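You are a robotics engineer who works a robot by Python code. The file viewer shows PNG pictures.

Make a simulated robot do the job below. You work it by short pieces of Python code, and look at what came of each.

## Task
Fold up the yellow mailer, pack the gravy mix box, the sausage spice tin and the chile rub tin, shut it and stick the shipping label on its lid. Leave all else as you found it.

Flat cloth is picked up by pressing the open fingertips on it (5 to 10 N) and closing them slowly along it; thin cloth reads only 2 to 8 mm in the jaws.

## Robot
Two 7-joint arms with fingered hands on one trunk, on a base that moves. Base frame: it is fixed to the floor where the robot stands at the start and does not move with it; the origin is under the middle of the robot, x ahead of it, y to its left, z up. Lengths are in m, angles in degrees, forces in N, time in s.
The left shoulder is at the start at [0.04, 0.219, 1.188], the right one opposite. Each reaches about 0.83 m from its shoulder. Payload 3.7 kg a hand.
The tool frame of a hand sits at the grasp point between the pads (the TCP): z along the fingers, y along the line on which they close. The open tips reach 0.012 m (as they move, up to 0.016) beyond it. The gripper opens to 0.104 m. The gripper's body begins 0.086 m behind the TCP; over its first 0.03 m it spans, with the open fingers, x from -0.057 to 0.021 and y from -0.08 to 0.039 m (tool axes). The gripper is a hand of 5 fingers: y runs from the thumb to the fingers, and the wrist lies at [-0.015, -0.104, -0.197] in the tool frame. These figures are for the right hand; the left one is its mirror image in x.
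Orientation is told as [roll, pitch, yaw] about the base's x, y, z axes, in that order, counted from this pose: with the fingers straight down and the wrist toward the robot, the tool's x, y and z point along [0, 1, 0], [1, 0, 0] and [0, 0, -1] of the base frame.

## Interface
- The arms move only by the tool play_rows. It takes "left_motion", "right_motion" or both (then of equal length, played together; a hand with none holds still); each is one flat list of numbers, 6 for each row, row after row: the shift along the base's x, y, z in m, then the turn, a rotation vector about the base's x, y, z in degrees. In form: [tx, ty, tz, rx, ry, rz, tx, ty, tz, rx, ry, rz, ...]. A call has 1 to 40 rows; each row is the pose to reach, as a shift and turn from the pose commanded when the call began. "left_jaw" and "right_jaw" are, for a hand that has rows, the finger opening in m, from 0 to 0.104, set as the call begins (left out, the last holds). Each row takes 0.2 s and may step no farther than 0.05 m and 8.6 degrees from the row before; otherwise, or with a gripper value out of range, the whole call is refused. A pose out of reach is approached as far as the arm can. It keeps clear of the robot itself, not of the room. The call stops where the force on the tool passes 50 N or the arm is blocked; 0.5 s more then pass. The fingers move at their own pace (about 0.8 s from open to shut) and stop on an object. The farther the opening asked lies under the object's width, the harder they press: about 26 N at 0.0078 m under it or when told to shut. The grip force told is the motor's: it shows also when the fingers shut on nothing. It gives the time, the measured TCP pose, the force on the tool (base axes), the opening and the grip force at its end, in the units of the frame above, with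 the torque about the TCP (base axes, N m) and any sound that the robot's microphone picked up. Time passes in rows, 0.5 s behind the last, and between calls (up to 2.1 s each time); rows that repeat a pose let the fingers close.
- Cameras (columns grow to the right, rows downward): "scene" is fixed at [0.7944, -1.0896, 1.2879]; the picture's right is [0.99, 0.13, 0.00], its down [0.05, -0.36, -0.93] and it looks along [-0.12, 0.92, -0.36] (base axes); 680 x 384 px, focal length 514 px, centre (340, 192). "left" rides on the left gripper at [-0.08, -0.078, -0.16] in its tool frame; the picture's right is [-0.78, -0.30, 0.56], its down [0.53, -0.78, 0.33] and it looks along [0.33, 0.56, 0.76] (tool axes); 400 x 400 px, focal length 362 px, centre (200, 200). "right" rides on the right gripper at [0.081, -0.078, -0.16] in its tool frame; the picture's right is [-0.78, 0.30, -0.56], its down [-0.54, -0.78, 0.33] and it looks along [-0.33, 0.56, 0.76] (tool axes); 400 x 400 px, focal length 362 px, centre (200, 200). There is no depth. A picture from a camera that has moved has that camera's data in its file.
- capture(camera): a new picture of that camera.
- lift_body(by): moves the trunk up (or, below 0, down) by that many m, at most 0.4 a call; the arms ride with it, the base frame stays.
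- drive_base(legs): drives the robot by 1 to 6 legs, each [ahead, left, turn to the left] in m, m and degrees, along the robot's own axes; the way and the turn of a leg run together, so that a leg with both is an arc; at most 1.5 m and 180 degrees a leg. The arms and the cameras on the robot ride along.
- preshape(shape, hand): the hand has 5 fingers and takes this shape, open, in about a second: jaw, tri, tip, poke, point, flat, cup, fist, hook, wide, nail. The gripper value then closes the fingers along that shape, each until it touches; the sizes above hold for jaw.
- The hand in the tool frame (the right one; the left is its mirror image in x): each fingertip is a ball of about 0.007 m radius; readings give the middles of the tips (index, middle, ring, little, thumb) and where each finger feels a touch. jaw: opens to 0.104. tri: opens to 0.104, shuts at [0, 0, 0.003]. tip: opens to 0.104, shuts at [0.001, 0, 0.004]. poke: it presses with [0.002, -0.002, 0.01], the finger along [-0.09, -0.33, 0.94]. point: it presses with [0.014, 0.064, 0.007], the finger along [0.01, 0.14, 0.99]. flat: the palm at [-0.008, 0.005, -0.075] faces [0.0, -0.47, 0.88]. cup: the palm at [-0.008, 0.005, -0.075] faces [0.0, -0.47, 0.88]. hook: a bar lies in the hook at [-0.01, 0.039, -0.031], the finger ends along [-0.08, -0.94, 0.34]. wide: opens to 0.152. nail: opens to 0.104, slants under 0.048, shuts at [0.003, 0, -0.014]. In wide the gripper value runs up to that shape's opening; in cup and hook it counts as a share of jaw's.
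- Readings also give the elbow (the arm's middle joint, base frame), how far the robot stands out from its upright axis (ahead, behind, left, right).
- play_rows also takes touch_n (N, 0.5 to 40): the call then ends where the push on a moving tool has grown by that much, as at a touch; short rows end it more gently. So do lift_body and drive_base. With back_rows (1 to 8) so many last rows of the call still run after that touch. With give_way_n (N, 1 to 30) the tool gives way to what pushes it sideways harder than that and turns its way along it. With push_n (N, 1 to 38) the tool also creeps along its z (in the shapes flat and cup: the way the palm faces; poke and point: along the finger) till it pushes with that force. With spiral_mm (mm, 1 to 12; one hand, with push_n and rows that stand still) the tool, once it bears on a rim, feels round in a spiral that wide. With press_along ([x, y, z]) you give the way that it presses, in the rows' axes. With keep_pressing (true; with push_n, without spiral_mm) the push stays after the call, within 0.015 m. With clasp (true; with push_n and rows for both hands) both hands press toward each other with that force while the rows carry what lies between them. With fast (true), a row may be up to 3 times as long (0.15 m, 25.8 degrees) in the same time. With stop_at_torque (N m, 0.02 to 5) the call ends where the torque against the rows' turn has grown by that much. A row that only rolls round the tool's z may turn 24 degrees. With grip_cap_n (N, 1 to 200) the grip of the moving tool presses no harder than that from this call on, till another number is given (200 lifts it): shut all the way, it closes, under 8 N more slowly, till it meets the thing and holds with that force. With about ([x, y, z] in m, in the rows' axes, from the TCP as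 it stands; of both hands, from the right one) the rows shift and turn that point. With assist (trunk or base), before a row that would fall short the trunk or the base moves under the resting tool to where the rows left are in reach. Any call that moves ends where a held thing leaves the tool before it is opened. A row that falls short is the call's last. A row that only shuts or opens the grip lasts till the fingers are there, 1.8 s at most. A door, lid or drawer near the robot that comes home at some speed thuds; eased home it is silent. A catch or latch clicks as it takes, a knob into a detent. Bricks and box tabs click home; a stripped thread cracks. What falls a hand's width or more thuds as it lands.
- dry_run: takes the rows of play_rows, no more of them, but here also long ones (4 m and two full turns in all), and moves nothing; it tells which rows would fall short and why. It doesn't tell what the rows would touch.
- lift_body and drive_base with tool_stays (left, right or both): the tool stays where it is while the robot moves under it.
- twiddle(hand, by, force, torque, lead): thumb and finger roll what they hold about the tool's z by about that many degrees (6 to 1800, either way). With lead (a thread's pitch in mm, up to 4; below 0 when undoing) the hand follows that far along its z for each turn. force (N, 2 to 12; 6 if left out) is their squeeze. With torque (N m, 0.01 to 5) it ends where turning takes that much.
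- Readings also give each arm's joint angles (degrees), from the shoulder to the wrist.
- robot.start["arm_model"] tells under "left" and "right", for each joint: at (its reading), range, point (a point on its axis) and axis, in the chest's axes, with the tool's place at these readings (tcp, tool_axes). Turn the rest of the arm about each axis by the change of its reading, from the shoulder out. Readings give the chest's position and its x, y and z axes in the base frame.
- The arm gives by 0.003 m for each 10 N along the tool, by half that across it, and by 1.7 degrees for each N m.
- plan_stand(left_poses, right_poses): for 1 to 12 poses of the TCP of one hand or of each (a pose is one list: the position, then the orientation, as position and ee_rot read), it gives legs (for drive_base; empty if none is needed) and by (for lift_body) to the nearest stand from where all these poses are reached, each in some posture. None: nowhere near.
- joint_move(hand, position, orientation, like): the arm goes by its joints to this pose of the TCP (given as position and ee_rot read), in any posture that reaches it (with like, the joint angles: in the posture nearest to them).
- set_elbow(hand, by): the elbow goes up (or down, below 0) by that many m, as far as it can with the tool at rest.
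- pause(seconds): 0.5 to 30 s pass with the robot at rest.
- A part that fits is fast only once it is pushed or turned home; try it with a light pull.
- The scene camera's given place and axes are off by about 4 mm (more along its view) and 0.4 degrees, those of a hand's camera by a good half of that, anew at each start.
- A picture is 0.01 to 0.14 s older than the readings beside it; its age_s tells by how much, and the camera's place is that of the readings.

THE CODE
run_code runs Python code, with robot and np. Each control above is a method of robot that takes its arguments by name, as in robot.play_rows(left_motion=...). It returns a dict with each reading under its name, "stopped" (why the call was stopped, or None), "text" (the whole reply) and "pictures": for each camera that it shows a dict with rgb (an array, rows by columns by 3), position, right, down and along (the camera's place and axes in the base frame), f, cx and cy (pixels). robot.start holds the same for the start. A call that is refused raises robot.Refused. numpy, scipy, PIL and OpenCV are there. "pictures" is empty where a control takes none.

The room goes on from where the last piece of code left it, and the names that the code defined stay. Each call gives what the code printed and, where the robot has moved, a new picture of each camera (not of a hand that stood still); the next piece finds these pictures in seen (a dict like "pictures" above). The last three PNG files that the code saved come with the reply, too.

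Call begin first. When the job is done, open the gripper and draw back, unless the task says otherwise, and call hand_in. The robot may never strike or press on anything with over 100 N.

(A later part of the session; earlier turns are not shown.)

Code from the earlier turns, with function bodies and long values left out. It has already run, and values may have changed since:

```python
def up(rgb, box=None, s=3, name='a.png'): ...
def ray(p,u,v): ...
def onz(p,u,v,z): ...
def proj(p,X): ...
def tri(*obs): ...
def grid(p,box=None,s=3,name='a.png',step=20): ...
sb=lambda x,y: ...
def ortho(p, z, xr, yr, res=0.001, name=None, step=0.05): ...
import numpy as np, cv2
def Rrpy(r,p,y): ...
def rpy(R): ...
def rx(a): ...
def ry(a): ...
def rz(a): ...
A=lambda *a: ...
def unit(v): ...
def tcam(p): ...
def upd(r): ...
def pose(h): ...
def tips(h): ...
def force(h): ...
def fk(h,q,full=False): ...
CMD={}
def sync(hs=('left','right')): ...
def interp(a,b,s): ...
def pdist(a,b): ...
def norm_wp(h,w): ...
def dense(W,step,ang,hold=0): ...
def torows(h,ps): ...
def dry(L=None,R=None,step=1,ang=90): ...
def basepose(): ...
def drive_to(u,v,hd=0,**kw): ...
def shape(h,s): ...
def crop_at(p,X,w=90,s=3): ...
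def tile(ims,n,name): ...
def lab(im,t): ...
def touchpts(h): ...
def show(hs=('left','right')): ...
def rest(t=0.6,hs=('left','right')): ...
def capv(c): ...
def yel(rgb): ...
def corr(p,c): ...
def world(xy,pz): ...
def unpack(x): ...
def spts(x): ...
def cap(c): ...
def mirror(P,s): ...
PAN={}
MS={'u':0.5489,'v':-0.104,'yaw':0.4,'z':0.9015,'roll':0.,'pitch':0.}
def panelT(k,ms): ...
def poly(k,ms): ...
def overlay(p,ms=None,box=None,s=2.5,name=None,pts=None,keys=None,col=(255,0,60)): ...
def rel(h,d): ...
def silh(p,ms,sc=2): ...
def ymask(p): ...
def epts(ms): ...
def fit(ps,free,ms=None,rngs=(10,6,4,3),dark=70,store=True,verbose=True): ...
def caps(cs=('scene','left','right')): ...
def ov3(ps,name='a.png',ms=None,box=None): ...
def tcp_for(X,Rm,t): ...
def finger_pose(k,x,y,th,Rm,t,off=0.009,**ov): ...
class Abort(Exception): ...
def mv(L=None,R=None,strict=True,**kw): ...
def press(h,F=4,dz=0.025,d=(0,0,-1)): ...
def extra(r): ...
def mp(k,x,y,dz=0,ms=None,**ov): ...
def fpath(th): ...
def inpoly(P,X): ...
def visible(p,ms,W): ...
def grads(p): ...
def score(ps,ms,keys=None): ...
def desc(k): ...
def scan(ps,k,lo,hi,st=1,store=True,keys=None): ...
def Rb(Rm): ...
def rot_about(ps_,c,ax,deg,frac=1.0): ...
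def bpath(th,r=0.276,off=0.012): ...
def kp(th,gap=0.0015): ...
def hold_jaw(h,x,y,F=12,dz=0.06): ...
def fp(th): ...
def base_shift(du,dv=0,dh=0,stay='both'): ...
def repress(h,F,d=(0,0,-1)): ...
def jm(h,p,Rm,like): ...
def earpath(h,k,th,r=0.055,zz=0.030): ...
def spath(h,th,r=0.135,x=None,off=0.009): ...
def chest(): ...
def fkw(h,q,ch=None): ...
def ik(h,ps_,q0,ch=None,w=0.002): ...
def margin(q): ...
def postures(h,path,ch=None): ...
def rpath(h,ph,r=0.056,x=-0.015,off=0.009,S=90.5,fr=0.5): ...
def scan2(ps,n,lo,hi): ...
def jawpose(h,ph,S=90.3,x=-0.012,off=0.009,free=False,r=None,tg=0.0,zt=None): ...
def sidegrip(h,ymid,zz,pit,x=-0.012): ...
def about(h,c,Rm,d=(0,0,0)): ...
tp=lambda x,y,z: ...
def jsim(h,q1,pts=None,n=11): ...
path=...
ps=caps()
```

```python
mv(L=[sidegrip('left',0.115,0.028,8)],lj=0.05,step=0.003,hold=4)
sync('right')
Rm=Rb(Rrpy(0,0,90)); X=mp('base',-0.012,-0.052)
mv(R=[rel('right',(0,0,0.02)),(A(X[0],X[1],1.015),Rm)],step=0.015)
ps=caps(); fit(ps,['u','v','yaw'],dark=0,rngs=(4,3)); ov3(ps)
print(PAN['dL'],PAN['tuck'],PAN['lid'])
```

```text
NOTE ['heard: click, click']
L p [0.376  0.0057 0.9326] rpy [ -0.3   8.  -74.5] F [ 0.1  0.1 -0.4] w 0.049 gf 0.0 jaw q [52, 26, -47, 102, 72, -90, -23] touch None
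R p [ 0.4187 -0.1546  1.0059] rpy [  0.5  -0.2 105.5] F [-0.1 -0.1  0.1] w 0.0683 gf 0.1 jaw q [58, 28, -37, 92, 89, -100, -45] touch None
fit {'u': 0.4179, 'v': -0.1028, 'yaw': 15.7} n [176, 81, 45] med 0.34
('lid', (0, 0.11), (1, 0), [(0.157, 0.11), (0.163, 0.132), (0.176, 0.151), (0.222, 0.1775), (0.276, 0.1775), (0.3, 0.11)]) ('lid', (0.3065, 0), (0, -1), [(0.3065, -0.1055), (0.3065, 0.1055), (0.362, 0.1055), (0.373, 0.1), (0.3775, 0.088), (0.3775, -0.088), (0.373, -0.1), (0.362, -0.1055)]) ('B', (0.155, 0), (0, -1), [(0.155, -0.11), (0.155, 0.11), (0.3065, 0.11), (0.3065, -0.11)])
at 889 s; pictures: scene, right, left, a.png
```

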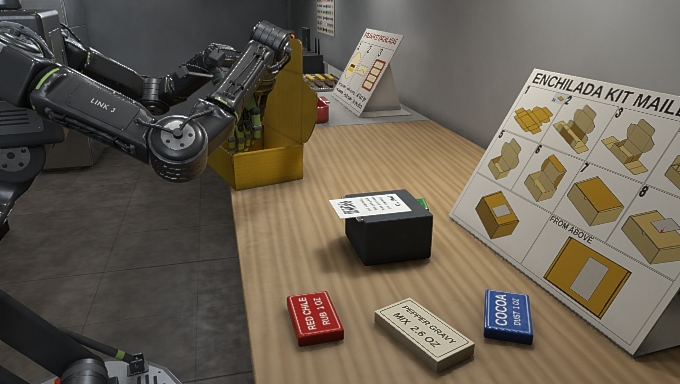

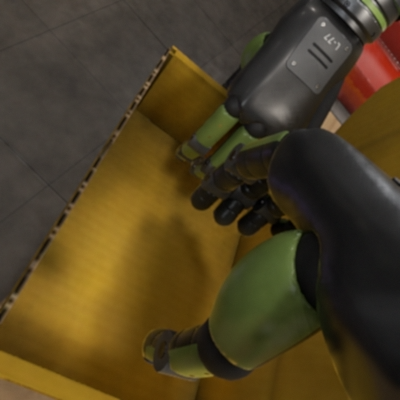

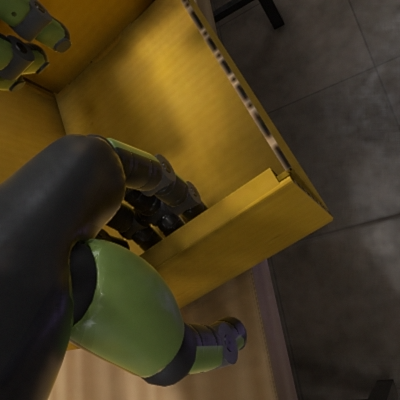

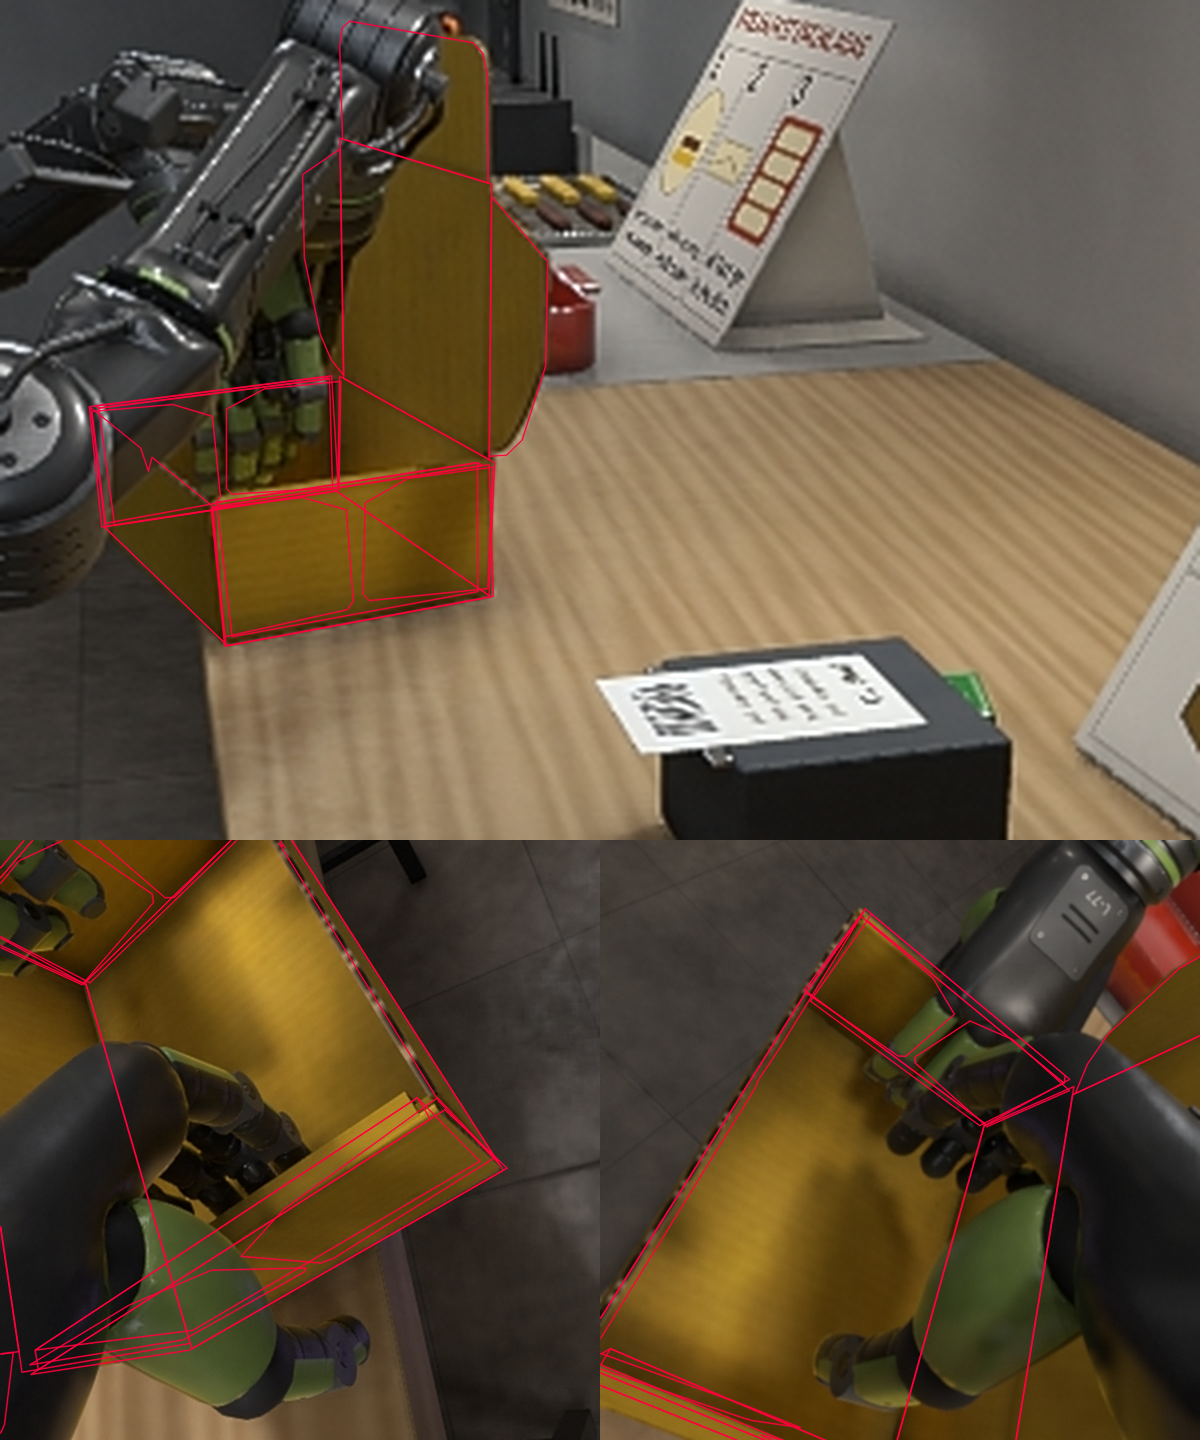

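```python
G=sidegrip('right',0.1145,0.035,3)
mv(R=[(A(G[0][0],G[0][1],1.01),G[1])],rj=0.045,step=0.015,quiet=True)
mv(R=[G],L=[sidegrip('left',0.1145,0.035,3)],step=0.012)
mv(R=[rel('right',(0,0,0))],L=[rel('left',(0,0,0))],rj=0,lj=0,hold=6,grip_cap_n=9)
m0=dict(MS); tgt=dict(u=0.475,v=-0.10,yaw=0.)
WL=[];WR=[]
for t in np.linspace(0,1,7)[1:]:
    for k in tgt: MS[k]=m0[k]+(tgt[k]-m0[k])*t
    WL.append(sidegrip('left',0.1145,0.036,3)); WR.append(sidegrip('right',0.1145,0.036,3))
mv(L=WL,R=WR,step=0.008,ang=2,hold=1)
ps=caps(); fit(ps,['u','v','yaw'],dark=0,rngs=(6,4,3)); ov3(ps)
```

```text
L p [0.3761 0.004  0.9399] rpy [ -0.3   3.4 -74.1] F [-0.5  0.1 -0.3] w 0.0499 gf 0.1 jaw q [51, 28, -45, 104, 73, -88, -24] touch None
R p [ 0.4362 -0.2154  0.9327] rpy [  0.1   3.  105.6] F [ 0.2 -0.1  0. ] w 0.0439 gf 0.1 jaw q [52, 36, -40, 89, 88, -94, -58] touch None
L p [0.3741 0.0034 0.9403] rpy [ -0.4   2.9 -74.2] F [ 0.3 -1.3  0.3] w 0.0033 gf 9.0 jaw q [50, 28, -44, 104, 74, -87, -24] touch [[0.3693, 0.0002, 0.9363], [0.3853, 0.0046, 0.9349], [0.4011, 0.0091, 0.9393], [0.4164, 0.0125, 0.952], [0.3719, 0.0105, 0.937]]
R p [ 0.4358 -0.2155  0.9328] rpy [  0.2   3.  105.6] F [-0.2  1.2  0. ] w 0.0045 gf 9.5 jaw q [52, 36, -40, 89, 88, -95, -58] touch [[0.4315, -0.2175, 0.9285], [0.4468, -0.2138, 0.93], [0.4634, -0.2085, 0.9317], [0.4775, -0.2054, 0.9441], [0.4384, -0.2255, 0.9307]]
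L p [0.4638 0.0127 0.9403] rpy [ -0.4   3.1 -90. ] F [-0.2 -2.6  0.1] w 0.0033 gf 8.8 jaw q [62, 17, -46, 71, 81, -92, -55] touch [[0.4579, 0.0107, 0.9359], [0.4751, 0.0108, 0.9347], [0.4917, 0.0104, 0.939], [0.5067, 0.0104, 0.9518], [0.4637, 0.0199, 0.9375]]
R p [ 0.4615 -0.2144  0.9345] rpy [ 0.5  3.1 90.1] F [-0.1  3.1  0.6] w 0.0036 gf 8.6 jaw q [52, 36, -39, 89, 83, -89, -45] touch [[0.4567, -0.2157, 0.9298], [0.4728, -0.2148, 0.9307], [0.4891, -0.2156, 0.9328], [0.5042, -0.2149, 0.9464], [0.4618, -0.2245, 0.9322]]
fit {'u': 0.4752, 'v': -0.0984, 'yaw': -0.3} n [241, 80, 19] med 0.47
at 900 s; pictures: scene, right, left, a.png
```

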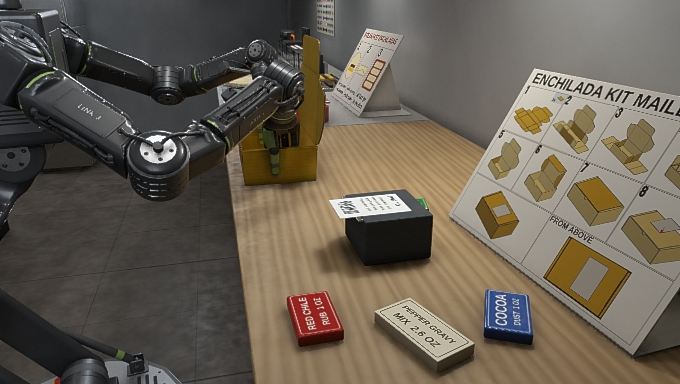

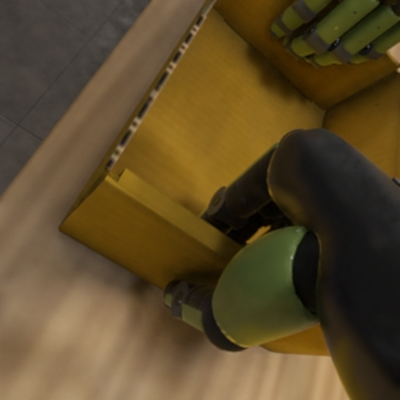

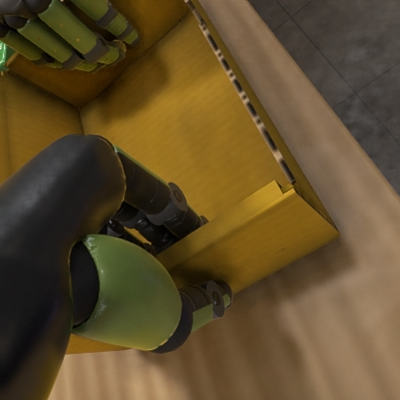

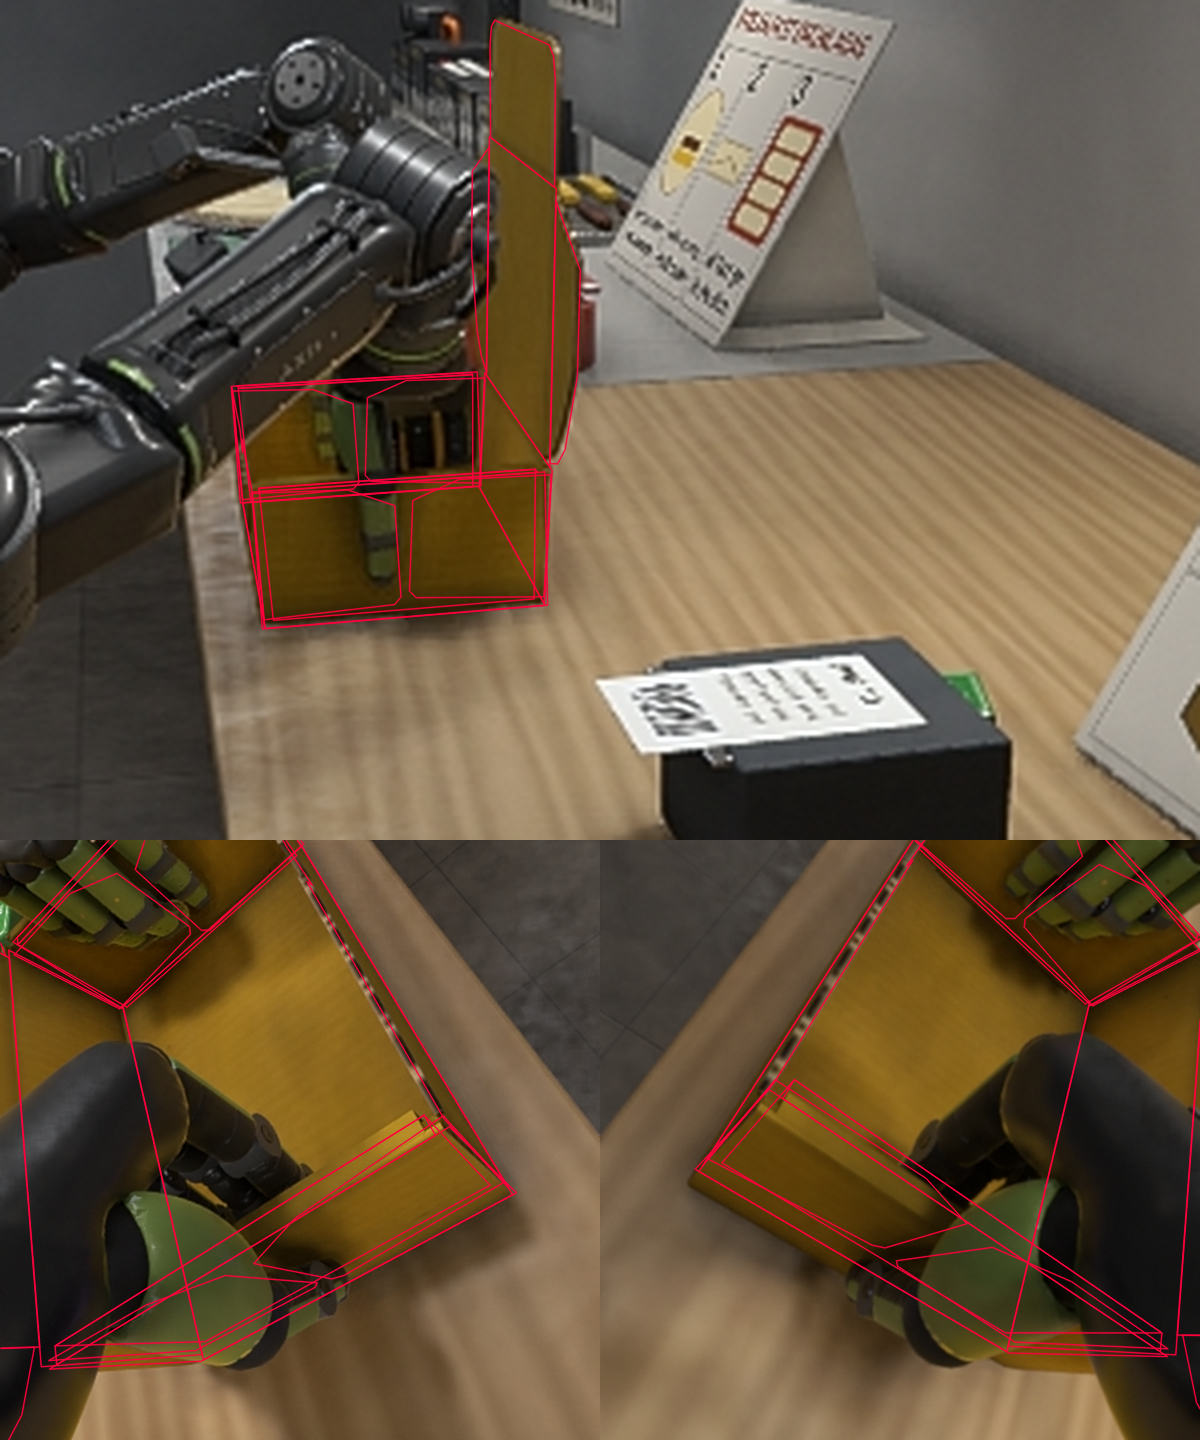

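```python
mv(R=[rel('right',(0,0,-0.001))],L=[rel('left',(0,0,-0.001))],rj=0.045,lj=0.045,hold=4,grip_cap_n=200,quiet=True)
mv(R=[rel('right',(0,0,0.08))],L=[rel('left',(0,0,0.075))],step=0.02,quiet=True)
mv(R=[(A(0.40,-0.27,1.10),Rrpy(0,-10,60))],step=0.025,quiet=True)
base_shift(0.03,0.01,-7.6,stay='both')
ps=caps(); fit(ps,['u','v','yaw'],dark=0,rngs=(6,4,3))
def hold_half(h,F=13):
    s=1 if h=='left' else -1; k='L' if s>0 else 'R'
    Rm=Rb(Rrpy(0,-0.5,-s*89)); X=mp('base',-0.010,s*0.050)
    mv(**{k:[(A(X[0],X[1],1.02),Rm)],('lj' if s>0 else 'rj'):0.07},step=0.02,hold=1,quiet=True)
    mv(**{k:[A(X[0],X[1],0.924)]},step=0.015,quiet=True)
    press(h,F)
hold_half('left')
def tuckpose(lid,th,pit,r=0.05,y=-0.03):
    Rm=Rb(Rrpy(0,pit,0)); return (mp('tuck',0.3065+r,y,0,lid=lid,tuck=th)-Rm@A(0,0,0.003),Rm)
TP=[(2,1,-12),(-2,10,-24),(-6,22,-34),(-12,45,-48),(-18,70,-62),(-20,88,-72),(-20,98,-77)]
postures('right',[tuckpose(*a) for a in TP]); show('right')
ps=caps(); ov3(ps)
```

```text
base (array([-0.0236, -0.0994,  0.    ]), -0.20000000000000284) None []
fit {'u': 0.4747, 'v': -0.102, 'yaw': -0.8} n [372, 85, 163] med 0.6
L p [ 0.4685 -0.056   0.9154] rpy [  0.6  -0.2 -89.3] F [-1.   0.3 15.2] w 0.07 gf 6.1 jaw q [52, 22, -44, 86, 76, -85, -44] touch [[0.4586, -0.0998, 0.9037], [0.4778, -0.0964, 0.9036], None, None, [0.464, -0.0067, 0.9043]]
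[  72.   -6.  -27.   87.    5. -110.   29.] -> [ 39.  13. -52. 106. -60. -57.  73.] margin 5 True elbow [ 0.32 -0.28  1.11] [ 0.22 -0.38  0.96]
[  88.   12.  -56.   87.   38. -101.   54.] -> [ 67.  24. -85. 106. -46. -82.  92.] margin 14 True elbow [ 0.33 -0.37  1.19] [ 0.29 -0.43  1.07]
[  78.    3.  -38.   87.   20. -108.   40.] -> [ 50.  20. -66. 106. -54. -69.  81.] margin 7 True elbow [ 0.33 -0.32  1.14] [ 0.25 -0.41  1.  ]
[  81.    7.  -45.   87.   27. -106.   46.] -> [ 56.  22. -73. 106. -51. -74.  85.] margin 9 True elbow [ 0.33 -0.34  1.16] [ 0.27 -0.42  1.03]
[  73.   -5.  -28.   87.    8. -110.   31.] -> [ 41.  15. -54. 106. -59. -59.  74.] margin 5 True elbow [ 0.32 -0.29  1.12] [ 0.23 -0.39  0.96]
[ 96.  16. -67.  87.  48. -95.  60.] -> [ 76.  24. -96. 106. -40. -88.  99.] margin 20 True elbow [ 0.32 -0.39  1.23] [ 0.3  -0.43  1.12]
[  69.  -14.  -17.   87.   -8. -110.   19.] -> [ 30.   4. -40. 106. -64. -45.  65.] margin 5 True elbow [ 0.31 -0.24  1.1 ] [ 0.19 -0.33  0.92]
R p [ 0.3982 -0.2712  1.0939] rpy [  0.5 -10.1  59.9] F [0.1 0.3 0.1] w 0.0449 gf 0.0 jaw q [53, 50, -24, 119, 90, -84, -5] touch None
at 914 s; pictures: scene, right, left, a.png
```

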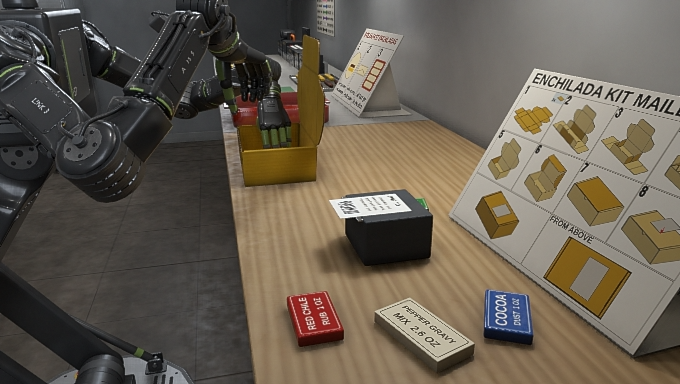

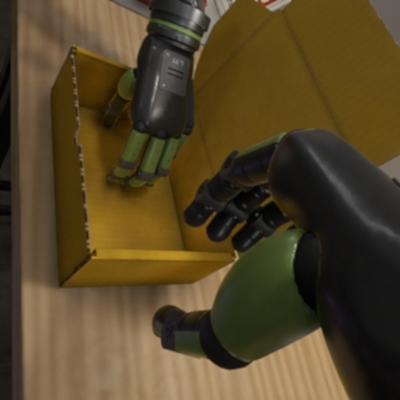

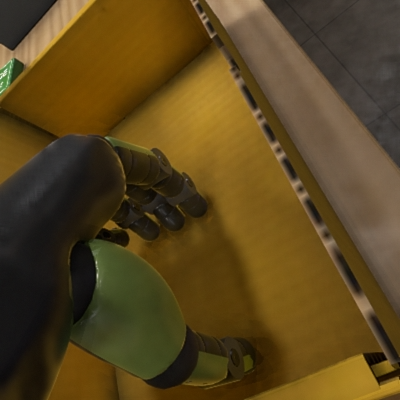

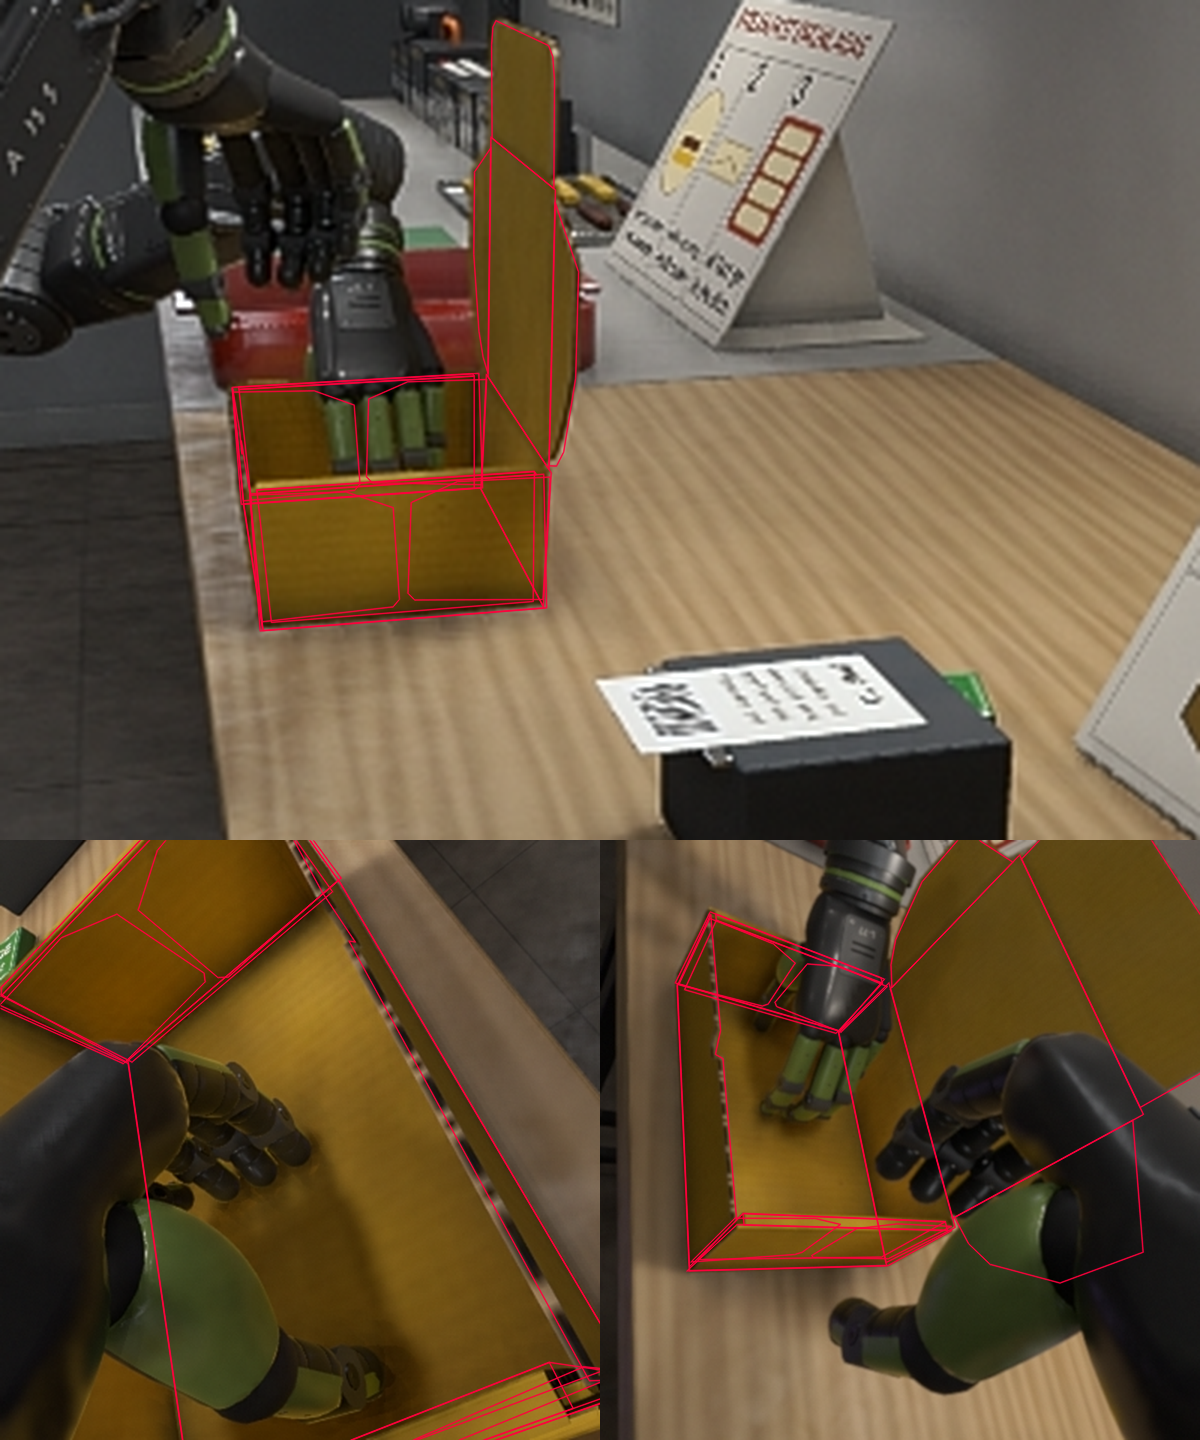

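```python
fit(ps,['lid','tuck','B'],dark=0,rngs=(4,3),store=False)
def tuckpose(lid,th,pit,r=0.05,y=-0.04):
    Rm=Rb(Rrpy(0,pit,0)); return (mp('tuck',0.3065+r,y,0,lid=lid,tuck=th)-Rm@A(0,0,0.003),Rm)
TP=[(2,1,-12),(-2,10,-24),(-6,22,-34),(-12,45,-48),(-18,70,-62),(-20,88,-72),(-20,98,-77)]
P=tuckpose(*TP[0])
W=[(A(0.44,-0.23,1.22),Rrpy(0,-18,30)),(A(0.50,-0.17,1.245),Rrpy(0,-16,5)),(P[0]+A(0,0,0.062),P[1])]
r=dry(R=W+[tuckpose(*a) for a in TP])
mv(R=W,rj=0.055,step=0.025)
ps=caps(); ov3(ps)
```

```text
fit {'lid': 1.0, 'tuck': -1.3, 'B': 86.3} n [328, 75, 162] med 0.47
every row is in reach
right fingertips at the last pose, as now bent (base frame): [[0.59, 0.079, 1.154], [0.596, 0.063, 1.154], [0.598, 0.047, 1.155], [0.592, 0.029, 1.159], [0.578, 0.069, 1.095]]
R p [ 0.5635 -0.1452  1.2387] rpy [  0.4 -12.1  -0.9] F [ 0.4  1.5 -0.9] w 0.0537 gf 0.0 jaw q [99, 14, -59, 82, 48, -100, 53] touch None
at 918 s; pictures: scene, right, a.png
```

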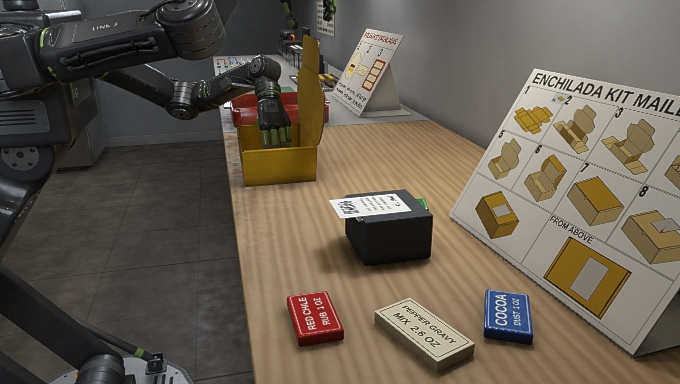

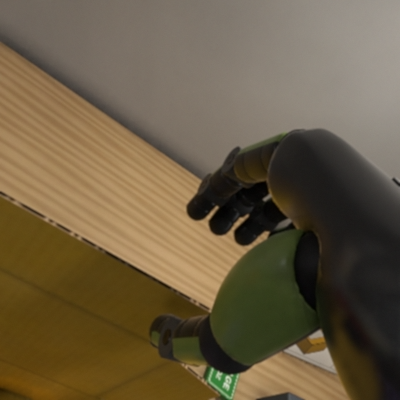

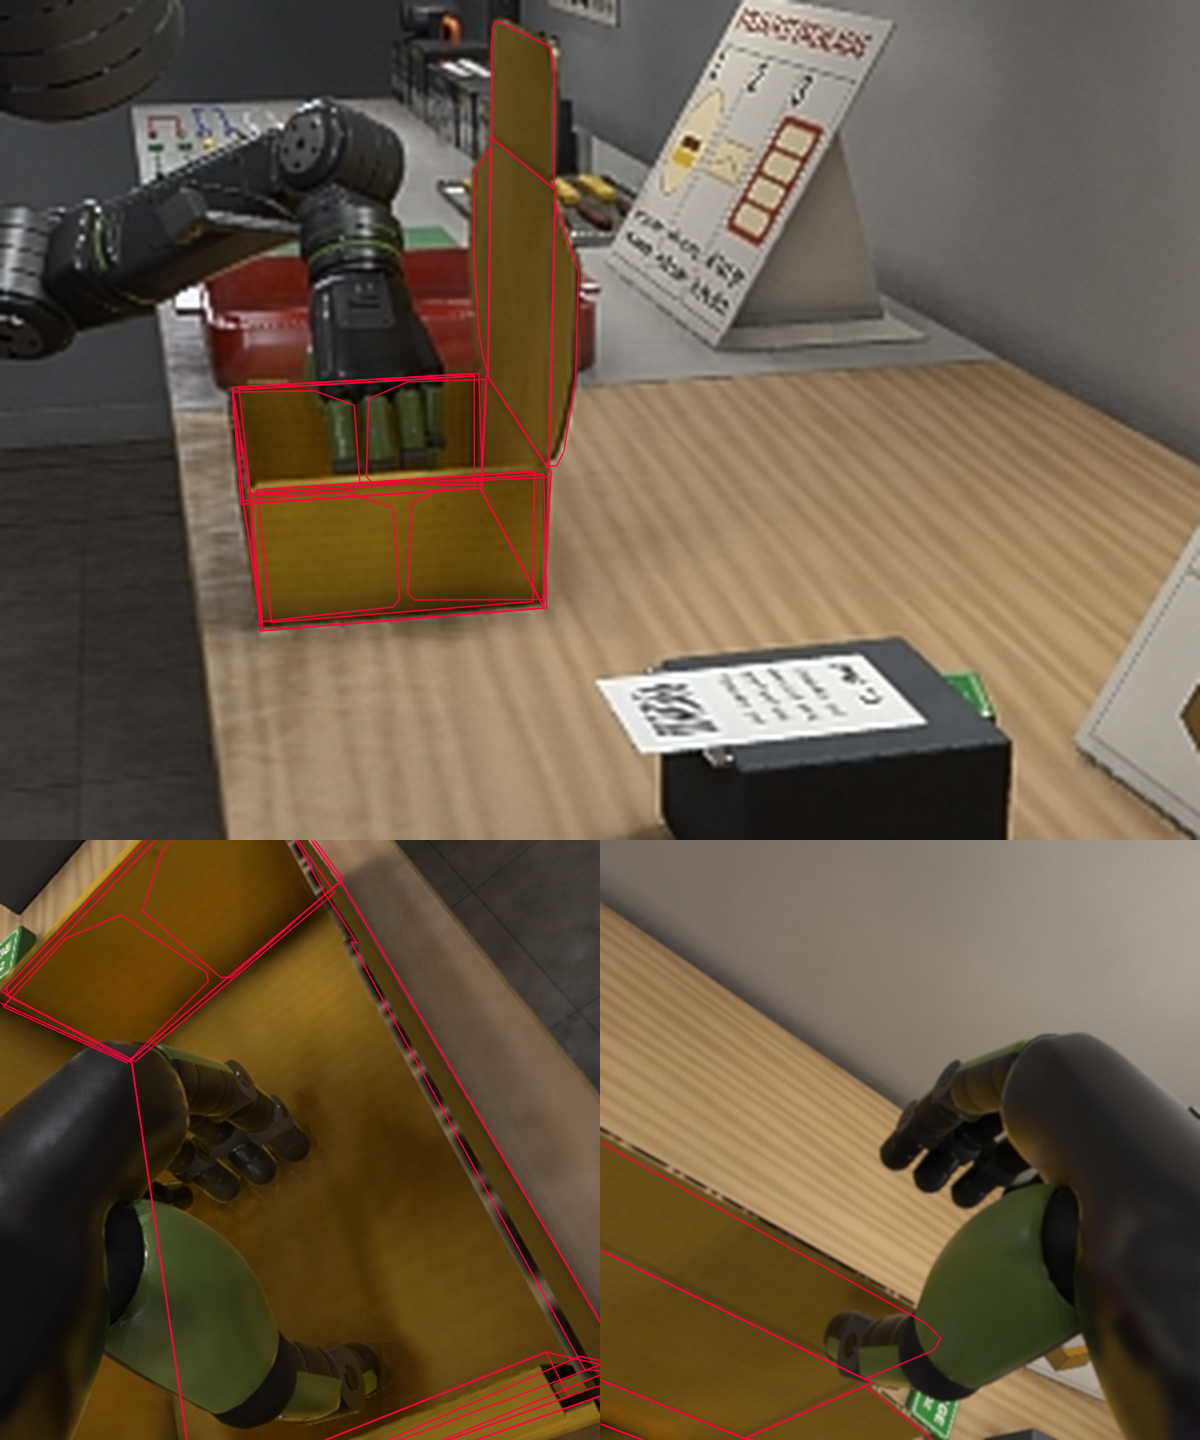

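```python
MS.update(B=86,lid=1,tuck=0)
TP=[(1,0,-12),(-1,8,-24),(-5,20,-36),(-9,33,-44),(-12,45,-50)]
mv(R=[tuckpose(*TP[0])],step=0.012,quiet=True)
mv(R=[tuckpose(*TP[0])],rj=0,hold=5,grip_cap_n=22)
for a in TP[1:]:
    mv(R=[tuckpose(*a)],step=0.005,ang=2.5)
MS.update(lid=-12,tuck=45)
ps=caps(); ov3(ps,box=(180,20,480,200)); show('left')
```

```text
R p [ 0.5641 -0.1449  1.1761] rpy [  0.4 -12.1  -0.4] F [-0.  -0.   0.1] w 0.0002 gf 21.8 jaw q [92, 17, -62, 89, 45, -97, 58] touch [[0.5657, -0.1395, 1.1745], [0.5641, -0.1568, 1.174], [0.5644, -0.1724, 1.1765], [0.5641, -0.1868, 1.1888], [0.5621, -0.1452, 1.1716]]
R p [ 0.5644 -0.1443  1.1768] rpy [  0.2 -24.   -0.2] F [-1.3 -0.6  0.6] w 0.0002 gf 21.8 jaw q [89, 20, -64, 100, 34, -93, 64] touch [[0.566, -0.1389, 1.1753], [0.5659, -0.1561, 1.1758], [0.5655, -0.1726, 1.1784], [0.5639, -0.1876, 1.1913], [0.5632, -0.1447, 1.1728]]
R p [ 0.5663 -0.1458  1.1763] rpy [  0.5 -35.9  -0.3] F [-1.9 -0.2  3.5] w 0.0002 gf 21.8 jaw q [87, 24, -70, 107, 21, -89, 70] touch [[0.568, -0.1384, 1.175], [0.5681, -0.1578, 1.1753], [0.5673, -0.174, 1.1786], [0.5651, -0.1893, 1.1916], [0.5668, -0.1461, 1.1706]]
R p [ 0.5682 -0.1447  1.1711] rpy [  0.4 -44.   -0.3] F [-0.9 -0.3  5.3] w 0.0002 gf 22.1 jaw q [84, 25, -73, 111, 10, -87, 74] touch [[0.5709, -0.1386, 1.1707], [0.5702, -0.1568, 1.1704], [0.5685, -0.1718, 1.1725], [0.564, -0.1868, 1.1853], [0.5682, -0.1445, 1.1661]]
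R p [ 0.5691 -0.1443  1.1677] rpy [ -0.1 -50.3   0.3] F [-1.8  0.6  5.8] w 0.0002 gf 21.8 jaw q [82, 26, -76, 113, 1, -86, 77] touch [[0.5717, -0.1396, 1.1674], [0.5715, -0.1558, 1.1669], [0.5698, -0.171, 1.1701], [0.5641, -0.1874, 1.1816], [0.5698, -0.1439, 1.1627]]
L p [ 0.467  -0.0542  0.9154] rpy [  0.6  -0.3 -89.3] F [ 0.8 -2.1 13.3] w 0.0673 gf 0.6 jaw q [52, 22, -44, 86, 76, -85, -44] touch [[0.4579, -0.1003, 0.9052], [0.4744, -0.0945, 0.9046], None, None, [0.4643, -0.0065, 0.904]]
at 928 s; pictures: scene, right, a.png
```

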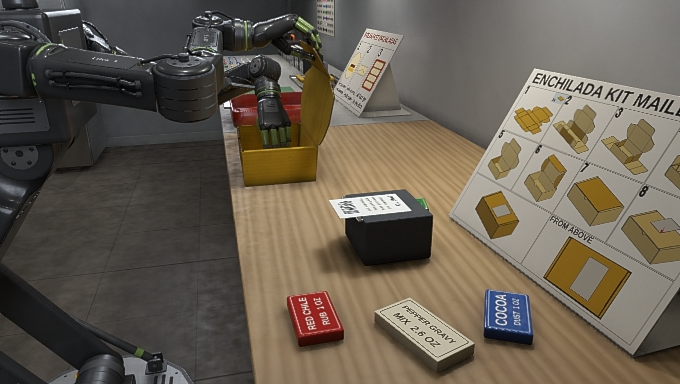

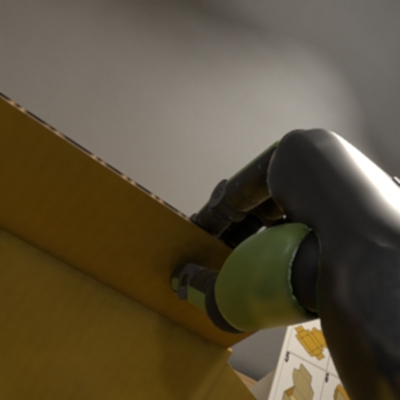

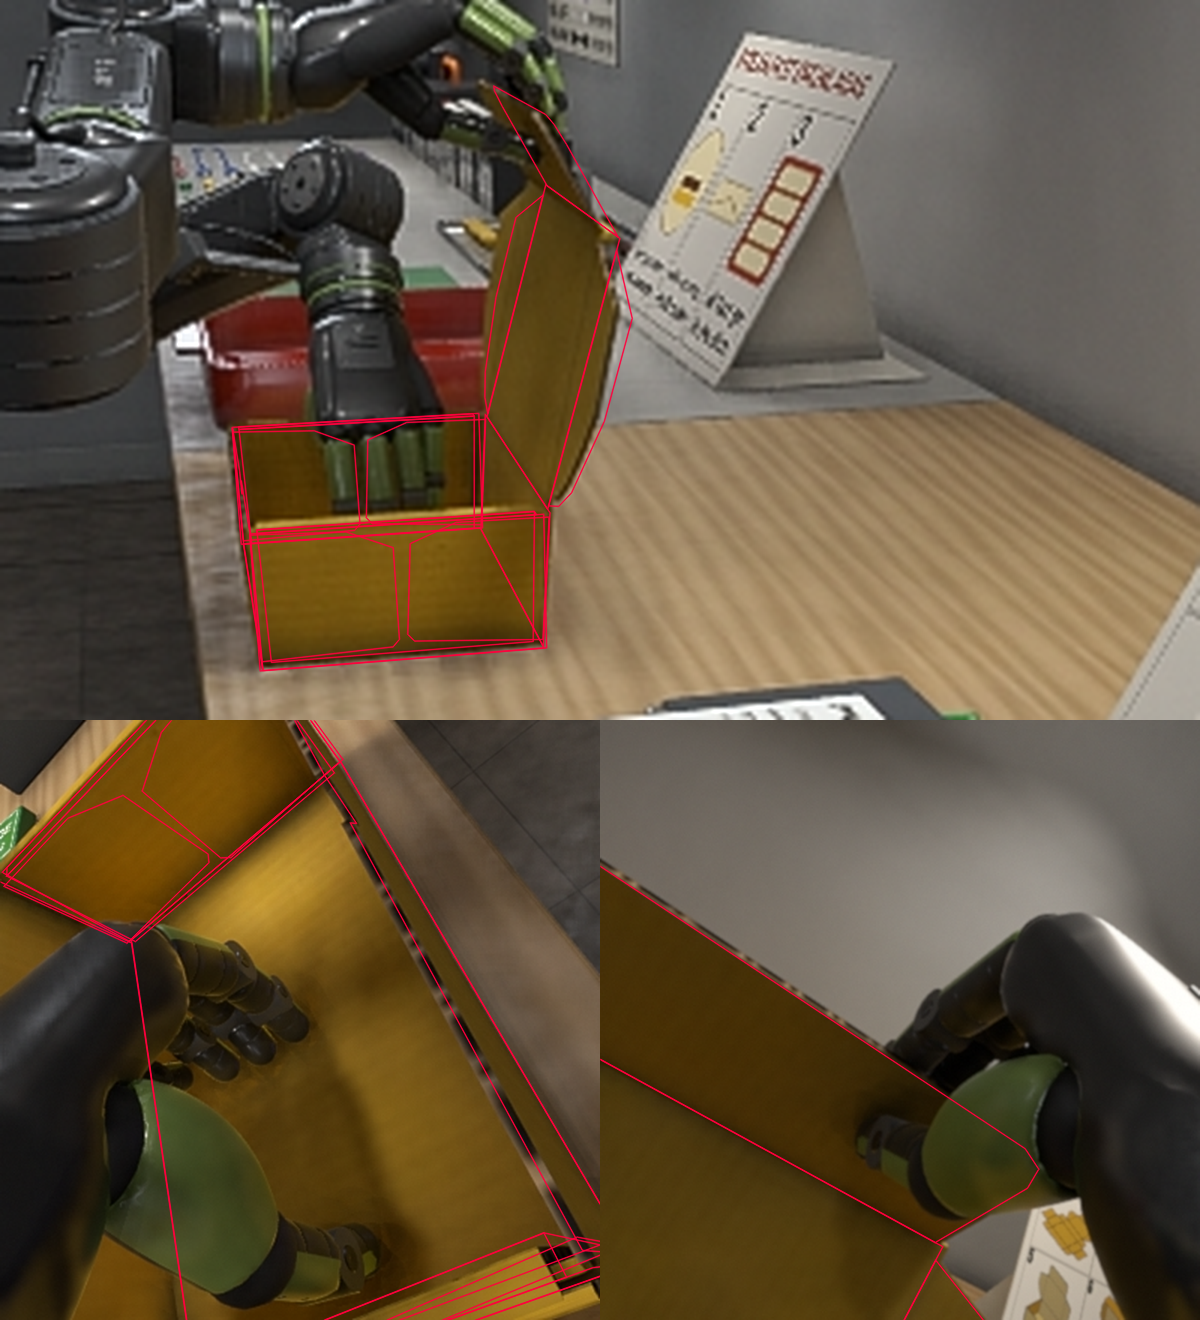

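```python
for a in [(-15,58,-56),(-18,72,-63),(-20,86,-71),(-21,98,-78)]:
    mv(R=[tuckpose(*a)],step=0.006,ang=2.5,hold=1)
MS.update(lid=-20,tuck=96)
ps=caps(); fit(ps,['lid','tuck'],dark=0,rngs=(8,5,3)); ov3(ps,box=(180,20,480,200)); show('left')
```

```text
R p [ 0.5703 -0.1451  1.1601] rpy [ -0.3 -56.3   0. ] F [-1.5 -0.1  5.4] w 0.0002 gf 22.3 jaw q [79, 26, -79, 114, -9, -85, 81] touch [[0.5723, -0.1399, 1.1597], [0.5727, -0.1571, 1.1601], [0.5695, -0.1726, 1.1613], [0.5617, -0.1878, 1.1716], [0.5722, -0.1451, 1.1554]]
R p [ 0.5689 -0.1444  1.1487] rpy [ -0.1 -63.5   0.1] F [-1.5  0.   5.9] w 0.0002 gf 22.1 jaw q [77, 27, -84, 113, -21, -84, 86] touch [[0.5712, -0.1409, 1.1487], [0.5718, -0.1532, 1.1475], [0.5687, -0.1725, 1.1505], [0.5587, -0.1868, 1.157], [0.5709, -0.1463, 1.1459]]
R p [ 0.5686 -0.1444  1.1362] rpy [ -0.3 -71.5   0.2] F [-2.3  0.6  4.5] w 0.0002 gf 21.6 jaw q [73, 27, -88, 111, -35, -84, 92] touch [[0.5724, -0.1406, 1.1364], [0.5712, -0.154, 1.1366], [0.5674, -0.1731, 1.1373], [0.5565, -0.1867, 1.1415], [0.5711, -0.1448, 1.1342]]
R p [ 0.5682 -0.1429  1.1272] rpy [ -0.7 -78.5   0.5] F [-0.9  0.2  5. ] w 0.0002 gf 22.3 jaw q [70, 26, -90, 107, -46, -84, 96] touch [[0.571, -0.1391, 1.1278], [0.5724, -0.1532, 1.128], [0.5688, -0.1714, 1.1287], [0.5554, -0.1856, 1.1291], [0.5711, -0.1447, 1.1252]]
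fit {'lid': -18.3, 'tuck': 101.1} n [339, 55, 8] med 0.74
L p [ 0.467  -0.0542  0.9154] rpy [  0.6  -0.3 -89.3] F [ 0.6 -0.  13.6] w 0.0673 gf 0.9 jaw q [52, 22, -44, 86, 76, -85, -44] touch [[0.4577, -0.0989, 0.9046], [0.475, -0.095, 0.9043], None, None, [0.4635, -0.0057, 0.904]]
at 932 s; pictures: scene, right, a.png
```

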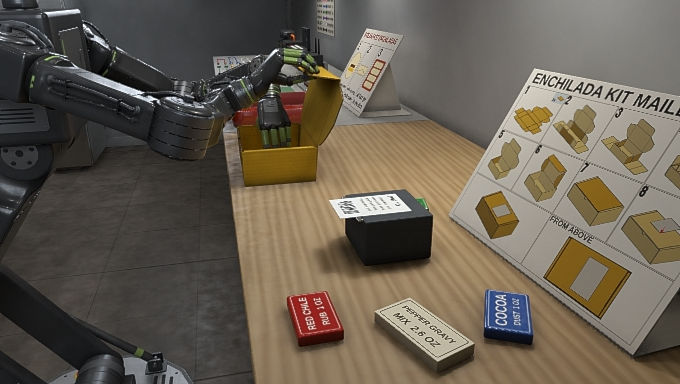

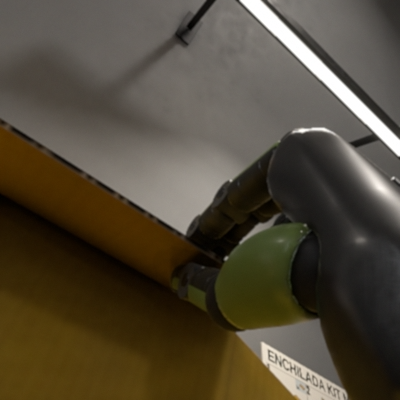

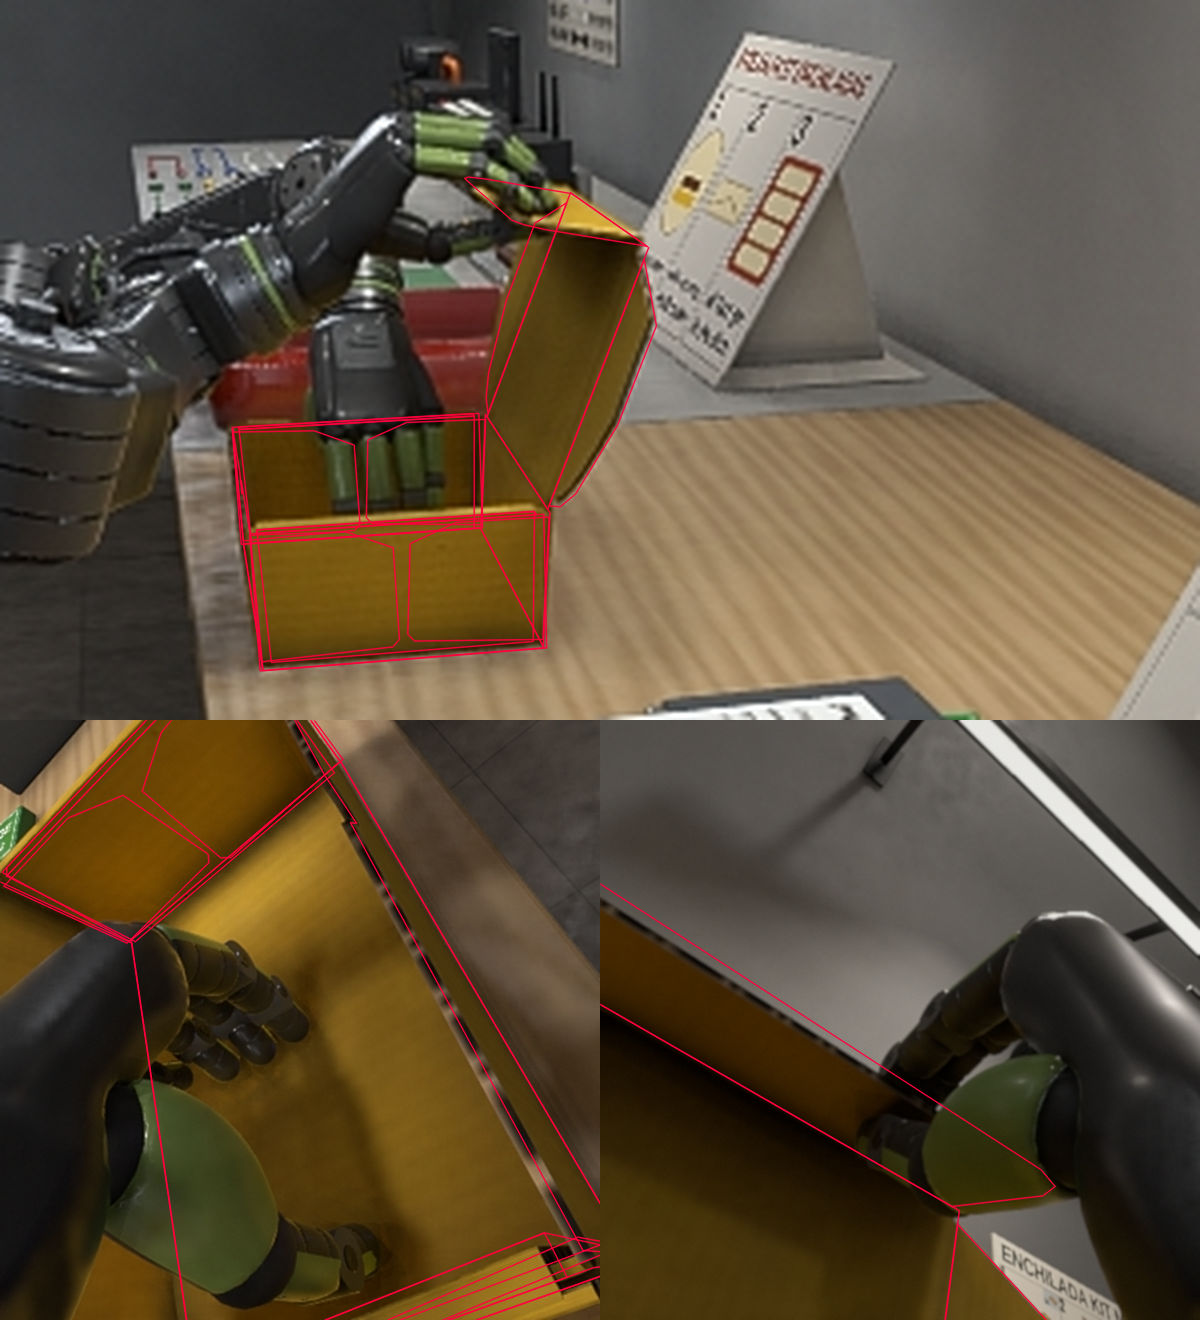

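```python
mv(R=[tuckpose(-20,86,-71),tuckpose(-19,74,-63)],step=0.006,ang=2.5,hold=1)
mv(R=[rel('right',(0,0,0))],rj=0.05,hold=4,grip_cap_n=200)
Rm=CMD['right'][1]
mv(R=[rel('right',-Rm[:,2]*0.05),(A(0.44,-0.24,1.19),Rrpy(0,-45,20))],step=0.015)
MS.update(lid=-13,tuck=72)
ps=caps(); fit(ps,['lid','tuck'],dark=0,rngs=(10,8,5,3)); ov3(ps,box=(180,20,480,200)); show('left')
```

```text
R p [ 0.5725 -0.1442  1.1461] rpy [ -0.2 -63.   -0.3] F [-2.   0.3  0.8] w 0.0002 gf 21.5 jaw q [76, 26, -84, 112, -21, -84, 86] touch [[0.5752, -0.1389, 1.1454], [0.5759, -0.1541, 1.146], [0.5717, -0.1726, 1.1473], [0.5616, -0.1865, 1.1542], [0.5743, -0.146, 1.1436]]
R p [ 0.5731 -0.1435  1.1446] rpy [  0.7 -63.1  -1.1] F [-0.2 -0.   0.3] w 0.0491 gf 0.0 jaw q [76, 26, -83, 112, -22, -84, 86] touch None
R p [ 0.4387 -0.2416  1.185 ] rpy [  0.7 -45.4  19.6] F [ 0.3 -0.4 -0.5] w 0.0492 gf 0.1 jaw q [84, 66, -67, 143, 28, -61, 72] touch None
fit {'lid': -5.9, 'tuck': 68.2} n [339, 54, 31] med 0.64
L p [ 0.4672 -0.0541  0.9153] rpy [  0.6  -0.3 -89.3] F [-0.   1.3 13.9] w 0.0674 gf 0.3 jaw q [52, 22, -44, 86, 76, -84, -44] touch [[0.4584, -0.0997, 0.9048], [0.4749, -0.0953, 0.9046], None, None, [0.4638, -0.006, 0.9036]]
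at 940 s; pictures: scene, right, a.png
```

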